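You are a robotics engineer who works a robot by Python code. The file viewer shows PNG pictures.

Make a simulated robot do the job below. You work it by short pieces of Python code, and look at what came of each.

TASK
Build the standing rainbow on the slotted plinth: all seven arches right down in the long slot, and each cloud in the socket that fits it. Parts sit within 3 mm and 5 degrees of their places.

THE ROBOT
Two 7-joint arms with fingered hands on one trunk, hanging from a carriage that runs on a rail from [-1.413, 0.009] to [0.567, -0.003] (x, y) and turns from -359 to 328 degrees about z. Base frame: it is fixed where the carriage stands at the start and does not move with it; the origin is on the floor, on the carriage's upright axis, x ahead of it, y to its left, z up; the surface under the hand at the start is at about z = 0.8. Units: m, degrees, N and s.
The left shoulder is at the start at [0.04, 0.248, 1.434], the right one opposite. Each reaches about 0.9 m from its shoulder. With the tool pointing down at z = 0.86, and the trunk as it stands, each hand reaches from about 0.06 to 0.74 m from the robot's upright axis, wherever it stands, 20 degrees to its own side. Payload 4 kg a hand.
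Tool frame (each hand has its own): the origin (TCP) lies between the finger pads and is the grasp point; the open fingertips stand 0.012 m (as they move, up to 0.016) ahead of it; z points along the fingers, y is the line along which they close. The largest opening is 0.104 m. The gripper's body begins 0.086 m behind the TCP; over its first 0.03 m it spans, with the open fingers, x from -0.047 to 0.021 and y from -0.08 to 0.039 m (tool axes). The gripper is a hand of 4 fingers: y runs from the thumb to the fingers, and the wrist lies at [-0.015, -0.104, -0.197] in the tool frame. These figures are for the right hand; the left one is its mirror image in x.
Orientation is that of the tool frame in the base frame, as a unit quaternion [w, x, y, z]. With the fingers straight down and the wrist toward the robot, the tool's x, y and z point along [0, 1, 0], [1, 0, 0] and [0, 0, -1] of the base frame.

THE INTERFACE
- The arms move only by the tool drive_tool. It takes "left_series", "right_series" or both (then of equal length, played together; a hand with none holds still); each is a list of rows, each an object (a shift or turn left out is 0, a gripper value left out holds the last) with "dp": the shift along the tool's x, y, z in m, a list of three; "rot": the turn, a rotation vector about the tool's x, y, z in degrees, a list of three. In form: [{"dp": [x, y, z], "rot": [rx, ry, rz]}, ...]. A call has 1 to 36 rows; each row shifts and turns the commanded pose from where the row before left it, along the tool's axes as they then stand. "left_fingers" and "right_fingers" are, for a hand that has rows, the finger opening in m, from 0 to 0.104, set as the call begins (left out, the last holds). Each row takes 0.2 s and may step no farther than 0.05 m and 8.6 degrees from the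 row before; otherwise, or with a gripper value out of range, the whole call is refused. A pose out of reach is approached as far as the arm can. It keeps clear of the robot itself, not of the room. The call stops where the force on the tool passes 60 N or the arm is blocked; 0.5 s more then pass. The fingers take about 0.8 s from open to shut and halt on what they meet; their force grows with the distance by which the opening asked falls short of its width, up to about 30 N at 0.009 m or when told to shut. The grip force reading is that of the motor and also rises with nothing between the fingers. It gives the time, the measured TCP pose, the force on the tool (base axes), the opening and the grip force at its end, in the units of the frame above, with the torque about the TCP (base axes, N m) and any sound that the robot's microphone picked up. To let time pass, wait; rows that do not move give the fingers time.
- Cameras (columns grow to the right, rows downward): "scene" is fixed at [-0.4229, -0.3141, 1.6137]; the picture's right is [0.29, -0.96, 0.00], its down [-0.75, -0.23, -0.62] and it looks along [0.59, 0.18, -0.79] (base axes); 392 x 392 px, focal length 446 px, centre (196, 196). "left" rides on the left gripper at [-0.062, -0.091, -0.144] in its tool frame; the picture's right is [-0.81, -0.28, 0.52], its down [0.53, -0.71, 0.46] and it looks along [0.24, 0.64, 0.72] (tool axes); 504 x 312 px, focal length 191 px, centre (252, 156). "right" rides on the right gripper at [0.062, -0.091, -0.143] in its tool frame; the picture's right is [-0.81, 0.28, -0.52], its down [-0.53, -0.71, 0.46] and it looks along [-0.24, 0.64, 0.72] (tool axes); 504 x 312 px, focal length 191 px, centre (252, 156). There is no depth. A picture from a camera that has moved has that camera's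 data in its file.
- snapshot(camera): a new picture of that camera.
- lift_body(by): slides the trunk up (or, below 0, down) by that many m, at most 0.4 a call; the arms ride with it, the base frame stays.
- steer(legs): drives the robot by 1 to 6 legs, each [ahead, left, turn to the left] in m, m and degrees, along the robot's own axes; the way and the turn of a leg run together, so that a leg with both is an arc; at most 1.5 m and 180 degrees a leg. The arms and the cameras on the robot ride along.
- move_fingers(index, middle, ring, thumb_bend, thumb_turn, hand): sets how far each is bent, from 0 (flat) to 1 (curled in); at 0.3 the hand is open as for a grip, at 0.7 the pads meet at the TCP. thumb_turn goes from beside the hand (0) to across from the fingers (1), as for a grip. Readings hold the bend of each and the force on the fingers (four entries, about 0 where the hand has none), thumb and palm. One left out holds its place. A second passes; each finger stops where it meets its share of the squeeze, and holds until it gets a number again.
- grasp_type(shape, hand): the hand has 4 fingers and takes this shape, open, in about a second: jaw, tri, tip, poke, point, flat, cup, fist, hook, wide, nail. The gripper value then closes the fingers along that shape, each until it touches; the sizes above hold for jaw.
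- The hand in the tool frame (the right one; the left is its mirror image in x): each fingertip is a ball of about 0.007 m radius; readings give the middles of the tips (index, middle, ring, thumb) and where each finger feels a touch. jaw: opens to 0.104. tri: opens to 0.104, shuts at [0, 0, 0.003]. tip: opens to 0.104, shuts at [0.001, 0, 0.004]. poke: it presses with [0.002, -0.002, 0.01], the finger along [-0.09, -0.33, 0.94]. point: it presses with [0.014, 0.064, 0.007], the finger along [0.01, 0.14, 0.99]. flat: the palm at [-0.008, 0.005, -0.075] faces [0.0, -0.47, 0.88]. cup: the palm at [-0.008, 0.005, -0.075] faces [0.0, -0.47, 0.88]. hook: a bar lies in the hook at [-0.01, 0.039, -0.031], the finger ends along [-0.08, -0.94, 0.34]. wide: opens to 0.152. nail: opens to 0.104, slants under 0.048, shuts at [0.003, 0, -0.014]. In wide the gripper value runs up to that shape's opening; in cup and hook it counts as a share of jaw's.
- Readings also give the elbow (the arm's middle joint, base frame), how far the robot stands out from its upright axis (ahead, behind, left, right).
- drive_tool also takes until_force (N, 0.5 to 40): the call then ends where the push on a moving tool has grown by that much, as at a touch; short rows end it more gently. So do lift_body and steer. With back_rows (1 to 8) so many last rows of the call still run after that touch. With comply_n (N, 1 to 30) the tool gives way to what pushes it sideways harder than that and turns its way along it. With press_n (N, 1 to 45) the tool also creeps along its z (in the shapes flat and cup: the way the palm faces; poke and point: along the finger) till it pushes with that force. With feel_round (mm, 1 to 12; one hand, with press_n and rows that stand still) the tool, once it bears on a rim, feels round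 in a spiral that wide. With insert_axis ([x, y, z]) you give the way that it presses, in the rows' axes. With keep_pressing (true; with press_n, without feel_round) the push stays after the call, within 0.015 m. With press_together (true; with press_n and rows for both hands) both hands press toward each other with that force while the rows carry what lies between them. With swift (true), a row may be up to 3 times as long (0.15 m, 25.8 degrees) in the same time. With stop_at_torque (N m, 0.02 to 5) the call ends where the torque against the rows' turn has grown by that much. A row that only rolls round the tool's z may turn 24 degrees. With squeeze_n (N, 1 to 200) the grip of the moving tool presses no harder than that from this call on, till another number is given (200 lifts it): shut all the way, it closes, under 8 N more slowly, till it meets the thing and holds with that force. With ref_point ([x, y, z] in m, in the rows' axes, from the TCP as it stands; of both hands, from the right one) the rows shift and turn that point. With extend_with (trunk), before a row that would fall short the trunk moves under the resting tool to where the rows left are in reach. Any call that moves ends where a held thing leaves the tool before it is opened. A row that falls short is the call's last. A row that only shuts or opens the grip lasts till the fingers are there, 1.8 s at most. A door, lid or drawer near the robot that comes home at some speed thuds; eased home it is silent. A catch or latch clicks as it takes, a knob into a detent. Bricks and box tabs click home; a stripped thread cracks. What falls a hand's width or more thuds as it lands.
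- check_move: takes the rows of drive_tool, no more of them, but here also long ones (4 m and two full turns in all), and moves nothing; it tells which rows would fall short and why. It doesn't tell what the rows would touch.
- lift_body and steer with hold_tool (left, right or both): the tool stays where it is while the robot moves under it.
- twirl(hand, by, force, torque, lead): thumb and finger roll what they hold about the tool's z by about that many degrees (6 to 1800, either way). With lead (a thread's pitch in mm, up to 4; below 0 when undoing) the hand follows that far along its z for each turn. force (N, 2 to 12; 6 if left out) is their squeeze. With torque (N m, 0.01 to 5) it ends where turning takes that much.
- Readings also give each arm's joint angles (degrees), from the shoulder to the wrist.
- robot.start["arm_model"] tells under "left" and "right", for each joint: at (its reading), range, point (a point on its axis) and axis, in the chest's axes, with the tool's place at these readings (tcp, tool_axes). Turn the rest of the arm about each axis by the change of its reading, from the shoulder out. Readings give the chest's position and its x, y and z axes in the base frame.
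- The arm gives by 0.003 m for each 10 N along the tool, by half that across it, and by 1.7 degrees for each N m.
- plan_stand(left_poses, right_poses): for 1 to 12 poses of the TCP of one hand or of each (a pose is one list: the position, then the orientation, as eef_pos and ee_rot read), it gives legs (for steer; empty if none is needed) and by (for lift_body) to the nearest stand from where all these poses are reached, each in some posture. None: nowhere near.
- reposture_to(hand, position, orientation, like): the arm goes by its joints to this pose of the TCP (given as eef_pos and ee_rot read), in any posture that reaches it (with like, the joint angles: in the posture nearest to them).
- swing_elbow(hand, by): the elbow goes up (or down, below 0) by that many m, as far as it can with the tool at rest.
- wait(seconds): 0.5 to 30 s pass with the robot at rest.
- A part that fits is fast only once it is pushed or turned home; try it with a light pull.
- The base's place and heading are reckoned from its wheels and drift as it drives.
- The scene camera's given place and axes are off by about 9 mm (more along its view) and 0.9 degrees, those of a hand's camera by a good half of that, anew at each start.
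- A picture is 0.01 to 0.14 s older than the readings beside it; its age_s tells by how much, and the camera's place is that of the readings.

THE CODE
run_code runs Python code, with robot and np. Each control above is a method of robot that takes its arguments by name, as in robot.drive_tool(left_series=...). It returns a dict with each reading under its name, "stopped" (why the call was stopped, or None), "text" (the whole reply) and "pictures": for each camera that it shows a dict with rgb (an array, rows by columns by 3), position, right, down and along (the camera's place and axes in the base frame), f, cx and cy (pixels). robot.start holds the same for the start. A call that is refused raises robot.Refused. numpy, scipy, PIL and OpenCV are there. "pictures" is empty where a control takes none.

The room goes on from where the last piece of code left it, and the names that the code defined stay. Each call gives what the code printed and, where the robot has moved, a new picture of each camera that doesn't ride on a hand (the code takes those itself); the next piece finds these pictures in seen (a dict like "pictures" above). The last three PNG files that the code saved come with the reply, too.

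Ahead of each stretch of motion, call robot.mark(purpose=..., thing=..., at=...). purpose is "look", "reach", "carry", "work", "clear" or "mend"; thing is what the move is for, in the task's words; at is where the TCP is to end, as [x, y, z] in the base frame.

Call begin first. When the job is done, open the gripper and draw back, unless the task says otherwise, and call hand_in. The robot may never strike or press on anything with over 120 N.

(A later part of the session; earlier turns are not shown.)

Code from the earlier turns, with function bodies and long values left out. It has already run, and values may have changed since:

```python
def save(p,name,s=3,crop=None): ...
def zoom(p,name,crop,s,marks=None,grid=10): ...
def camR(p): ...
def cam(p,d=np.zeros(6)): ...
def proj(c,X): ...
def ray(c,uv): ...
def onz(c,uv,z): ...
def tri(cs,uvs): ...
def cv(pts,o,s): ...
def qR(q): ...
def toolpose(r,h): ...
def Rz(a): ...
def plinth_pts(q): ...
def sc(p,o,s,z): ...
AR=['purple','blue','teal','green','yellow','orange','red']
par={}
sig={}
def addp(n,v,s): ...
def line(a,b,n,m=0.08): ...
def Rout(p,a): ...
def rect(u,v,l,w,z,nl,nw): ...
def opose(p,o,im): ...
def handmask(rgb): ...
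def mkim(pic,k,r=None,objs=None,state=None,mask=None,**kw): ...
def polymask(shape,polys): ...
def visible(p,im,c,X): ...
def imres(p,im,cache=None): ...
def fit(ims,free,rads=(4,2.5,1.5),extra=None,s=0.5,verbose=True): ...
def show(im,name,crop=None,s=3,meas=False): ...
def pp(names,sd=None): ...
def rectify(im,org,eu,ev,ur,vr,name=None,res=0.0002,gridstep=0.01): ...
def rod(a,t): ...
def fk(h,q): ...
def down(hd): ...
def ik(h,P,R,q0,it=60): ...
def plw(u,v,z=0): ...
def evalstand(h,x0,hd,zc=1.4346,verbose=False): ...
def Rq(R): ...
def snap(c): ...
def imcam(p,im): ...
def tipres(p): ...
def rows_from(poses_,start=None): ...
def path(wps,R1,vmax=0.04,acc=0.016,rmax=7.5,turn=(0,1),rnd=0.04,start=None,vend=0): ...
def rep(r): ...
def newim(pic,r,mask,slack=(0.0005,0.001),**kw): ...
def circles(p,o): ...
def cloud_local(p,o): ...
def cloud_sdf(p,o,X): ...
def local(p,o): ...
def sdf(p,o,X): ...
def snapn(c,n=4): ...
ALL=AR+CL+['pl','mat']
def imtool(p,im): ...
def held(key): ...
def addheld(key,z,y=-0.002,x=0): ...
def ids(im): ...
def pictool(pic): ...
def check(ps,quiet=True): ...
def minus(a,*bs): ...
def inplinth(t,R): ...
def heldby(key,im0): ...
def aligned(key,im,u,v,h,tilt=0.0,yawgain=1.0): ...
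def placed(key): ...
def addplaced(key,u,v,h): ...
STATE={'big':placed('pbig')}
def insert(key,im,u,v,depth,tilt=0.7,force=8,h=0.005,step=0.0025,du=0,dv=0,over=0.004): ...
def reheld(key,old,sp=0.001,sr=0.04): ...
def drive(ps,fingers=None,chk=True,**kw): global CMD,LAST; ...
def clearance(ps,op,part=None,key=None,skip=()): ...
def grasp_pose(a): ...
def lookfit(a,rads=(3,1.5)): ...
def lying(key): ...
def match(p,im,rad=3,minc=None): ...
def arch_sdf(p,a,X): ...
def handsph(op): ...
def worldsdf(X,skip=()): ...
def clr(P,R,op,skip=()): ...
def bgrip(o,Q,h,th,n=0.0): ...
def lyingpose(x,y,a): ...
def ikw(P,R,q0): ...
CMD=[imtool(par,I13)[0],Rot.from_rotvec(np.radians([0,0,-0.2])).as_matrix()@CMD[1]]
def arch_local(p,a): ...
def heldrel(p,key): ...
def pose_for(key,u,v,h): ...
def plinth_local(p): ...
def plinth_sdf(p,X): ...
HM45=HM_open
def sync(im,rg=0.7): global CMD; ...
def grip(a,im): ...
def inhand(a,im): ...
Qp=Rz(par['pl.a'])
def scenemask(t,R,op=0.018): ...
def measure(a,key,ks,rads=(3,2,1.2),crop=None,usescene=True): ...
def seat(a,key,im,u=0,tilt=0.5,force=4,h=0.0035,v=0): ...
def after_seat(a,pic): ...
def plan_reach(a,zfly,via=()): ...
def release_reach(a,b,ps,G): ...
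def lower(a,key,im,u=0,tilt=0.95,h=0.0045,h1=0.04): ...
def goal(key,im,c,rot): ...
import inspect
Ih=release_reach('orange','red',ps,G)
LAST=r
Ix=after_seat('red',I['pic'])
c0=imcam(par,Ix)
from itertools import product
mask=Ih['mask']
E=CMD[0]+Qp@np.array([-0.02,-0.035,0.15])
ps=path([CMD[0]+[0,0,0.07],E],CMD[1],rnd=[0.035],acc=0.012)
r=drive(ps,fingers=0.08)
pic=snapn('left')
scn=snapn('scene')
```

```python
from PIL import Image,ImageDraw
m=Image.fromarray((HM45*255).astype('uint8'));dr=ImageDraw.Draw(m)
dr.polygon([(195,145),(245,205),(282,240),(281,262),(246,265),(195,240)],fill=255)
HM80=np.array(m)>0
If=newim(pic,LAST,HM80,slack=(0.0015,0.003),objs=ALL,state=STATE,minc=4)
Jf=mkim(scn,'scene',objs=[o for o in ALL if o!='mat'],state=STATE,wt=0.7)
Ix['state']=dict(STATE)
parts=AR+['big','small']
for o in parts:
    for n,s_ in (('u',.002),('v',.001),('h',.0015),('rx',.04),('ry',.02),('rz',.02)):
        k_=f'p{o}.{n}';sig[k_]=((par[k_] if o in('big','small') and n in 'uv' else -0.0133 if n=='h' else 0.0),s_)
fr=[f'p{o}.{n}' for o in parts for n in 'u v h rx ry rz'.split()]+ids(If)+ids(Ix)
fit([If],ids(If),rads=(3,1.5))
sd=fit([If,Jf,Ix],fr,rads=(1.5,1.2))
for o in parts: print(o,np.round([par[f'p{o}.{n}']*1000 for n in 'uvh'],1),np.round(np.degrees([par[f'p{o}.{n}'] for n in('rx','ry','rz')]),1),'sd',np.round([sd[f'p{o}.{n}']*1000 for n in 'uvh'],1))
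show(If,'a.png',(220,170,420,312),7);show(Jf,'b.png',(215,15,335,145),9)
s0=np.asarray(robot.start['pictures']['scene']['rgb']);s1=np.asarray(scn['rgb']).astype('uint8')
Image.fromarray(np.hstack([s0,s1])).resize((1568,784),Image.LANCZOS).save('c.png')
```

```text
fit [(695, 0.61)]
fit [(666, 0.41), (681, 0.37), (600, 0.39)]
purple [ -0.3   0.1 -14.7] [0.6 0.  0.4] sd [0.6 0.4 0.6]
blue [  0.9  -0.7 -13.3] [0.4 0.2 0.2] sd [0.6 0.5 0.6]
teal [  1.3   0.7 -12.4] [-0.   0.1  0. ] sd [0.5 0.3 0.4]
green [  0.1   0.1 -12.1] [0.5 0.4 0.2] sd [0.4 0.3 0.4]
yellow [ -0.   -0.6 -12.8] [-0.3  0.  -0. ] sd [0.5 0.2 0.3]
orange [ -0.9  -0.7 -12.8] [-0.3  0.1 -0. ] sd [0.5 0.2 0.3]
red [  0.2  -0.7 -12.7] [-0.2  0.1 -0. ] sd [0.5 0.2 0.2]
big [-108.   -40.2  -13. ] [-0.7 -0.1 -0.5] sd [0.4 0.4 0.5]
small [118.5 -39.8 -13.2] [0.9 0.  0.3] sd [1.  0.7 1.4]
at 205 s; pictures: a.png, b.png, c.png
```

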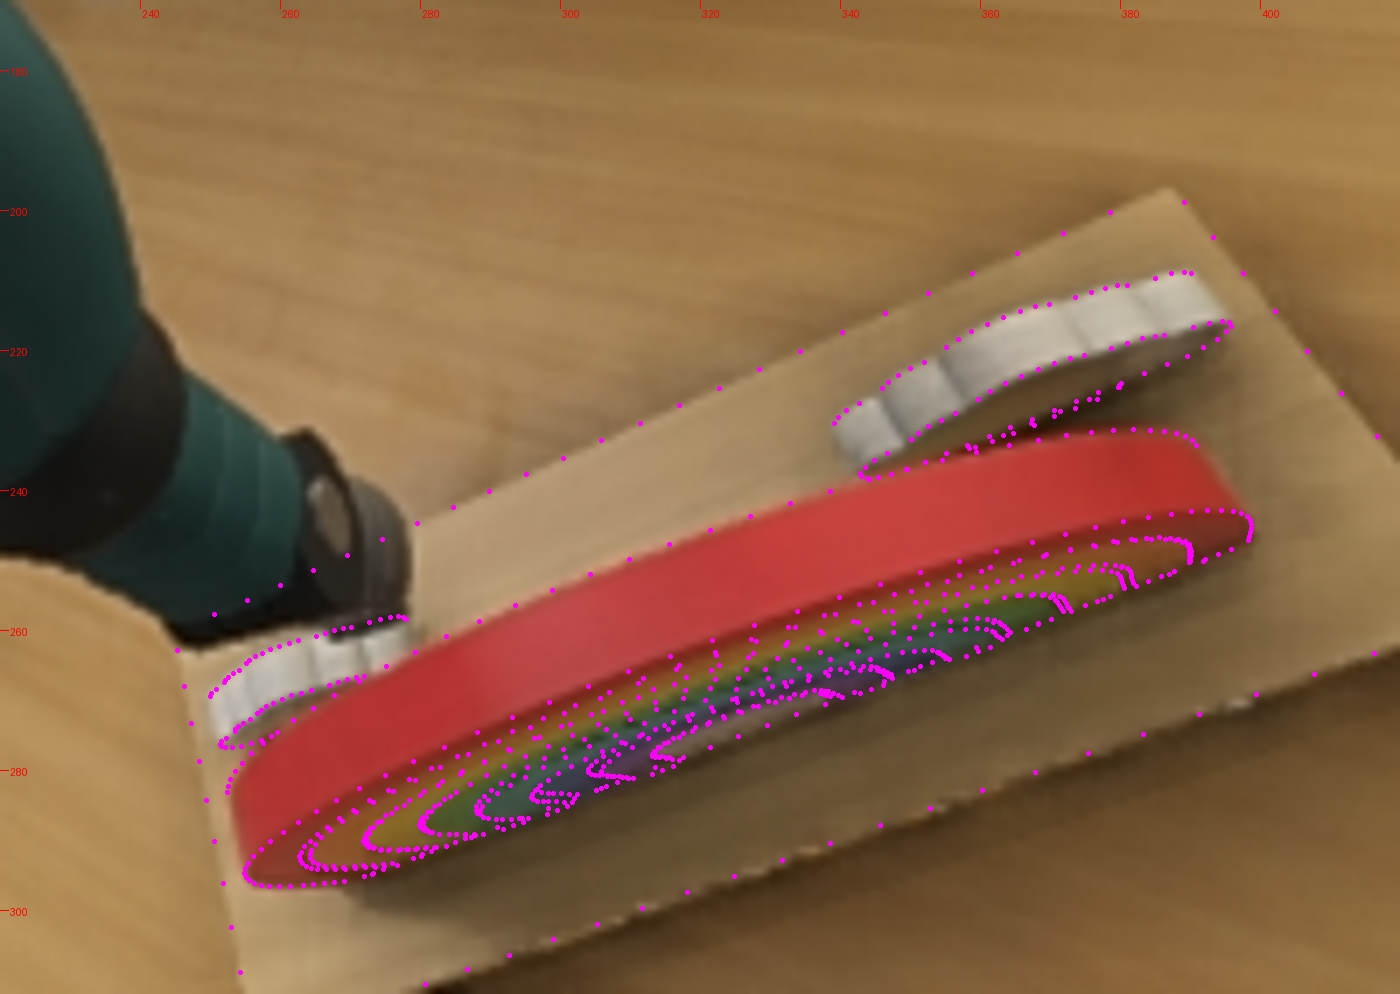

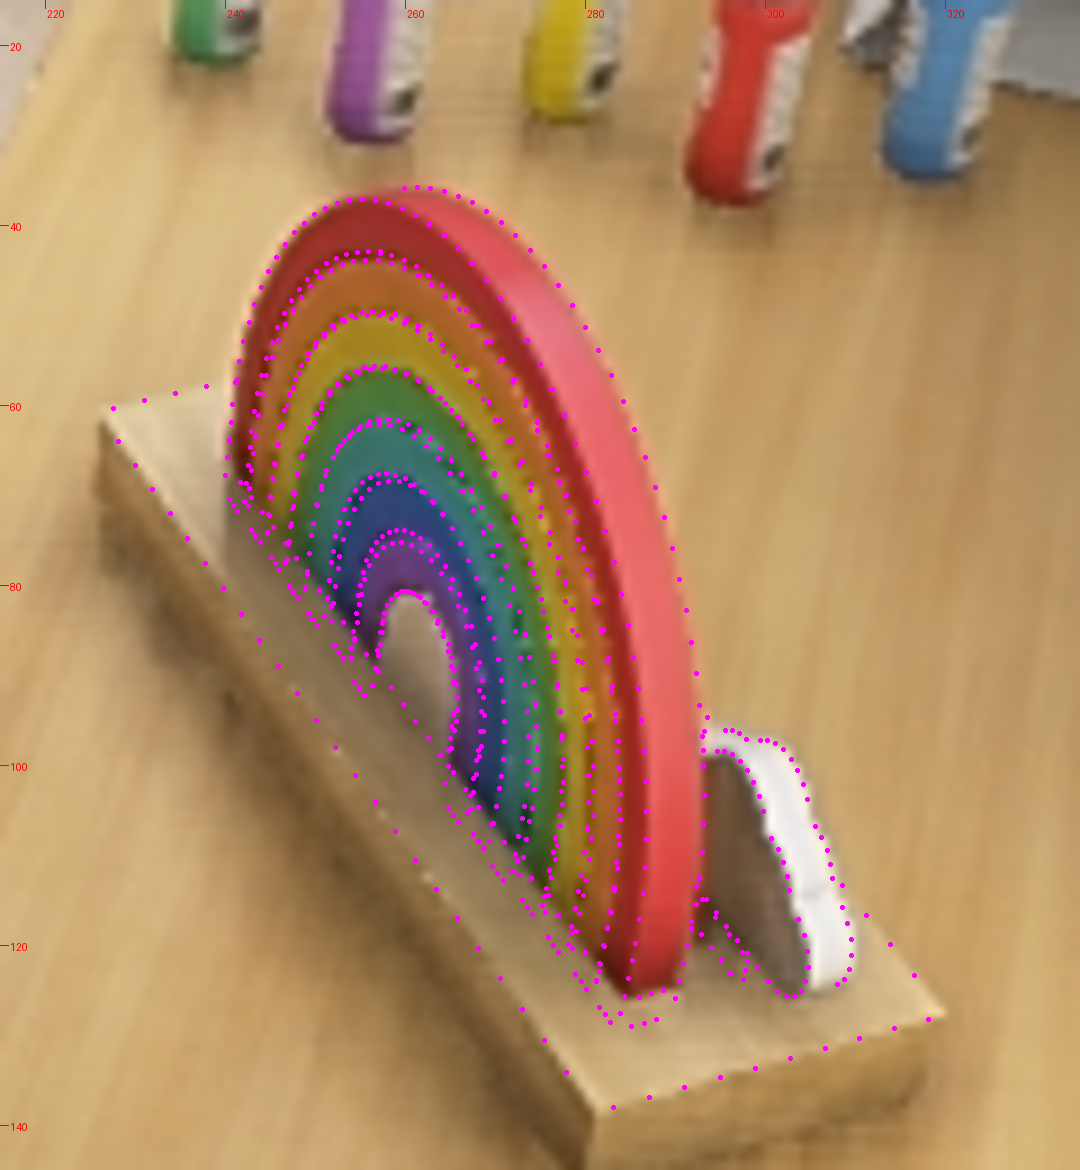

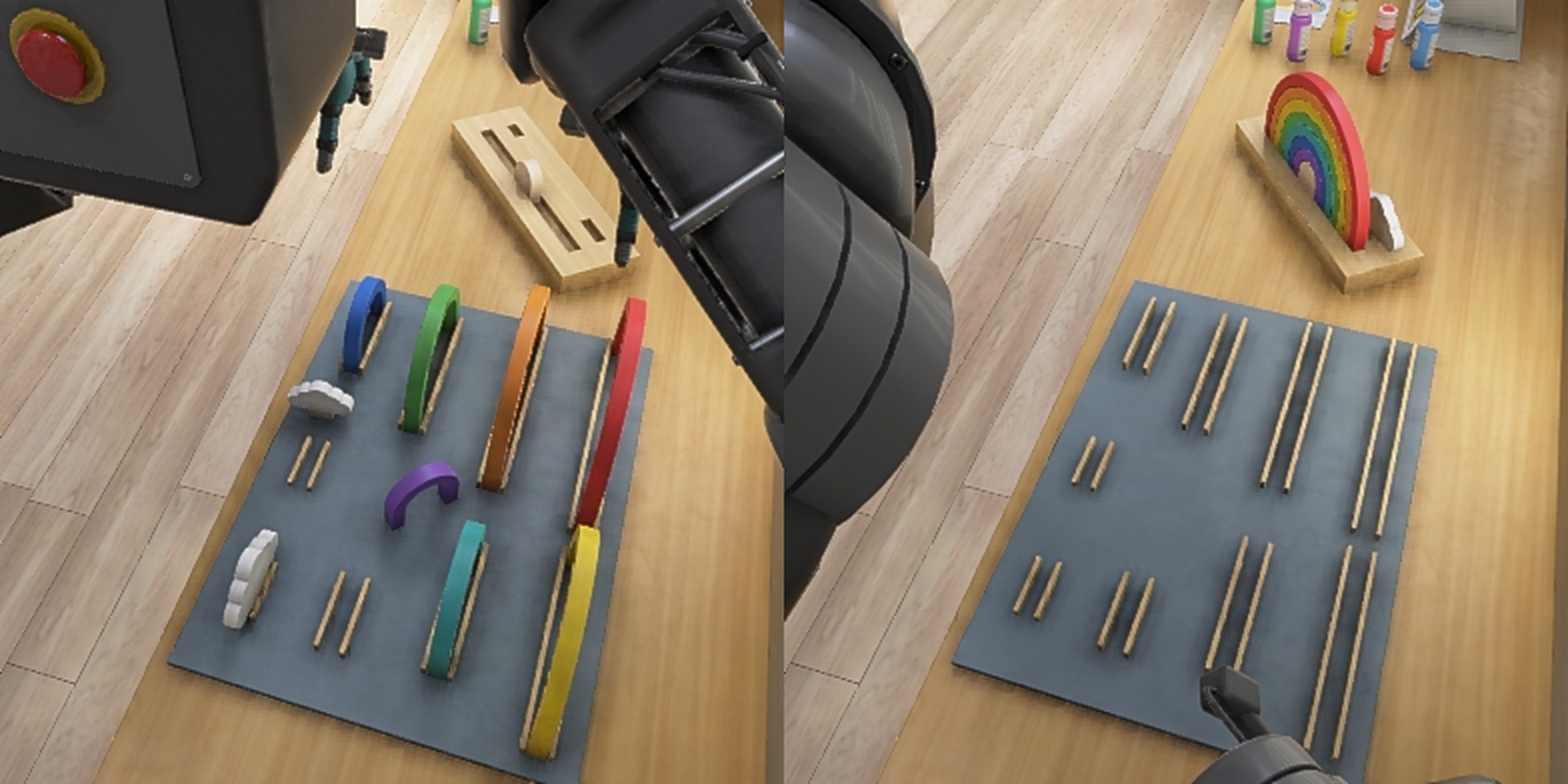

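Request:
hand_in()

```text
Handed in.
```

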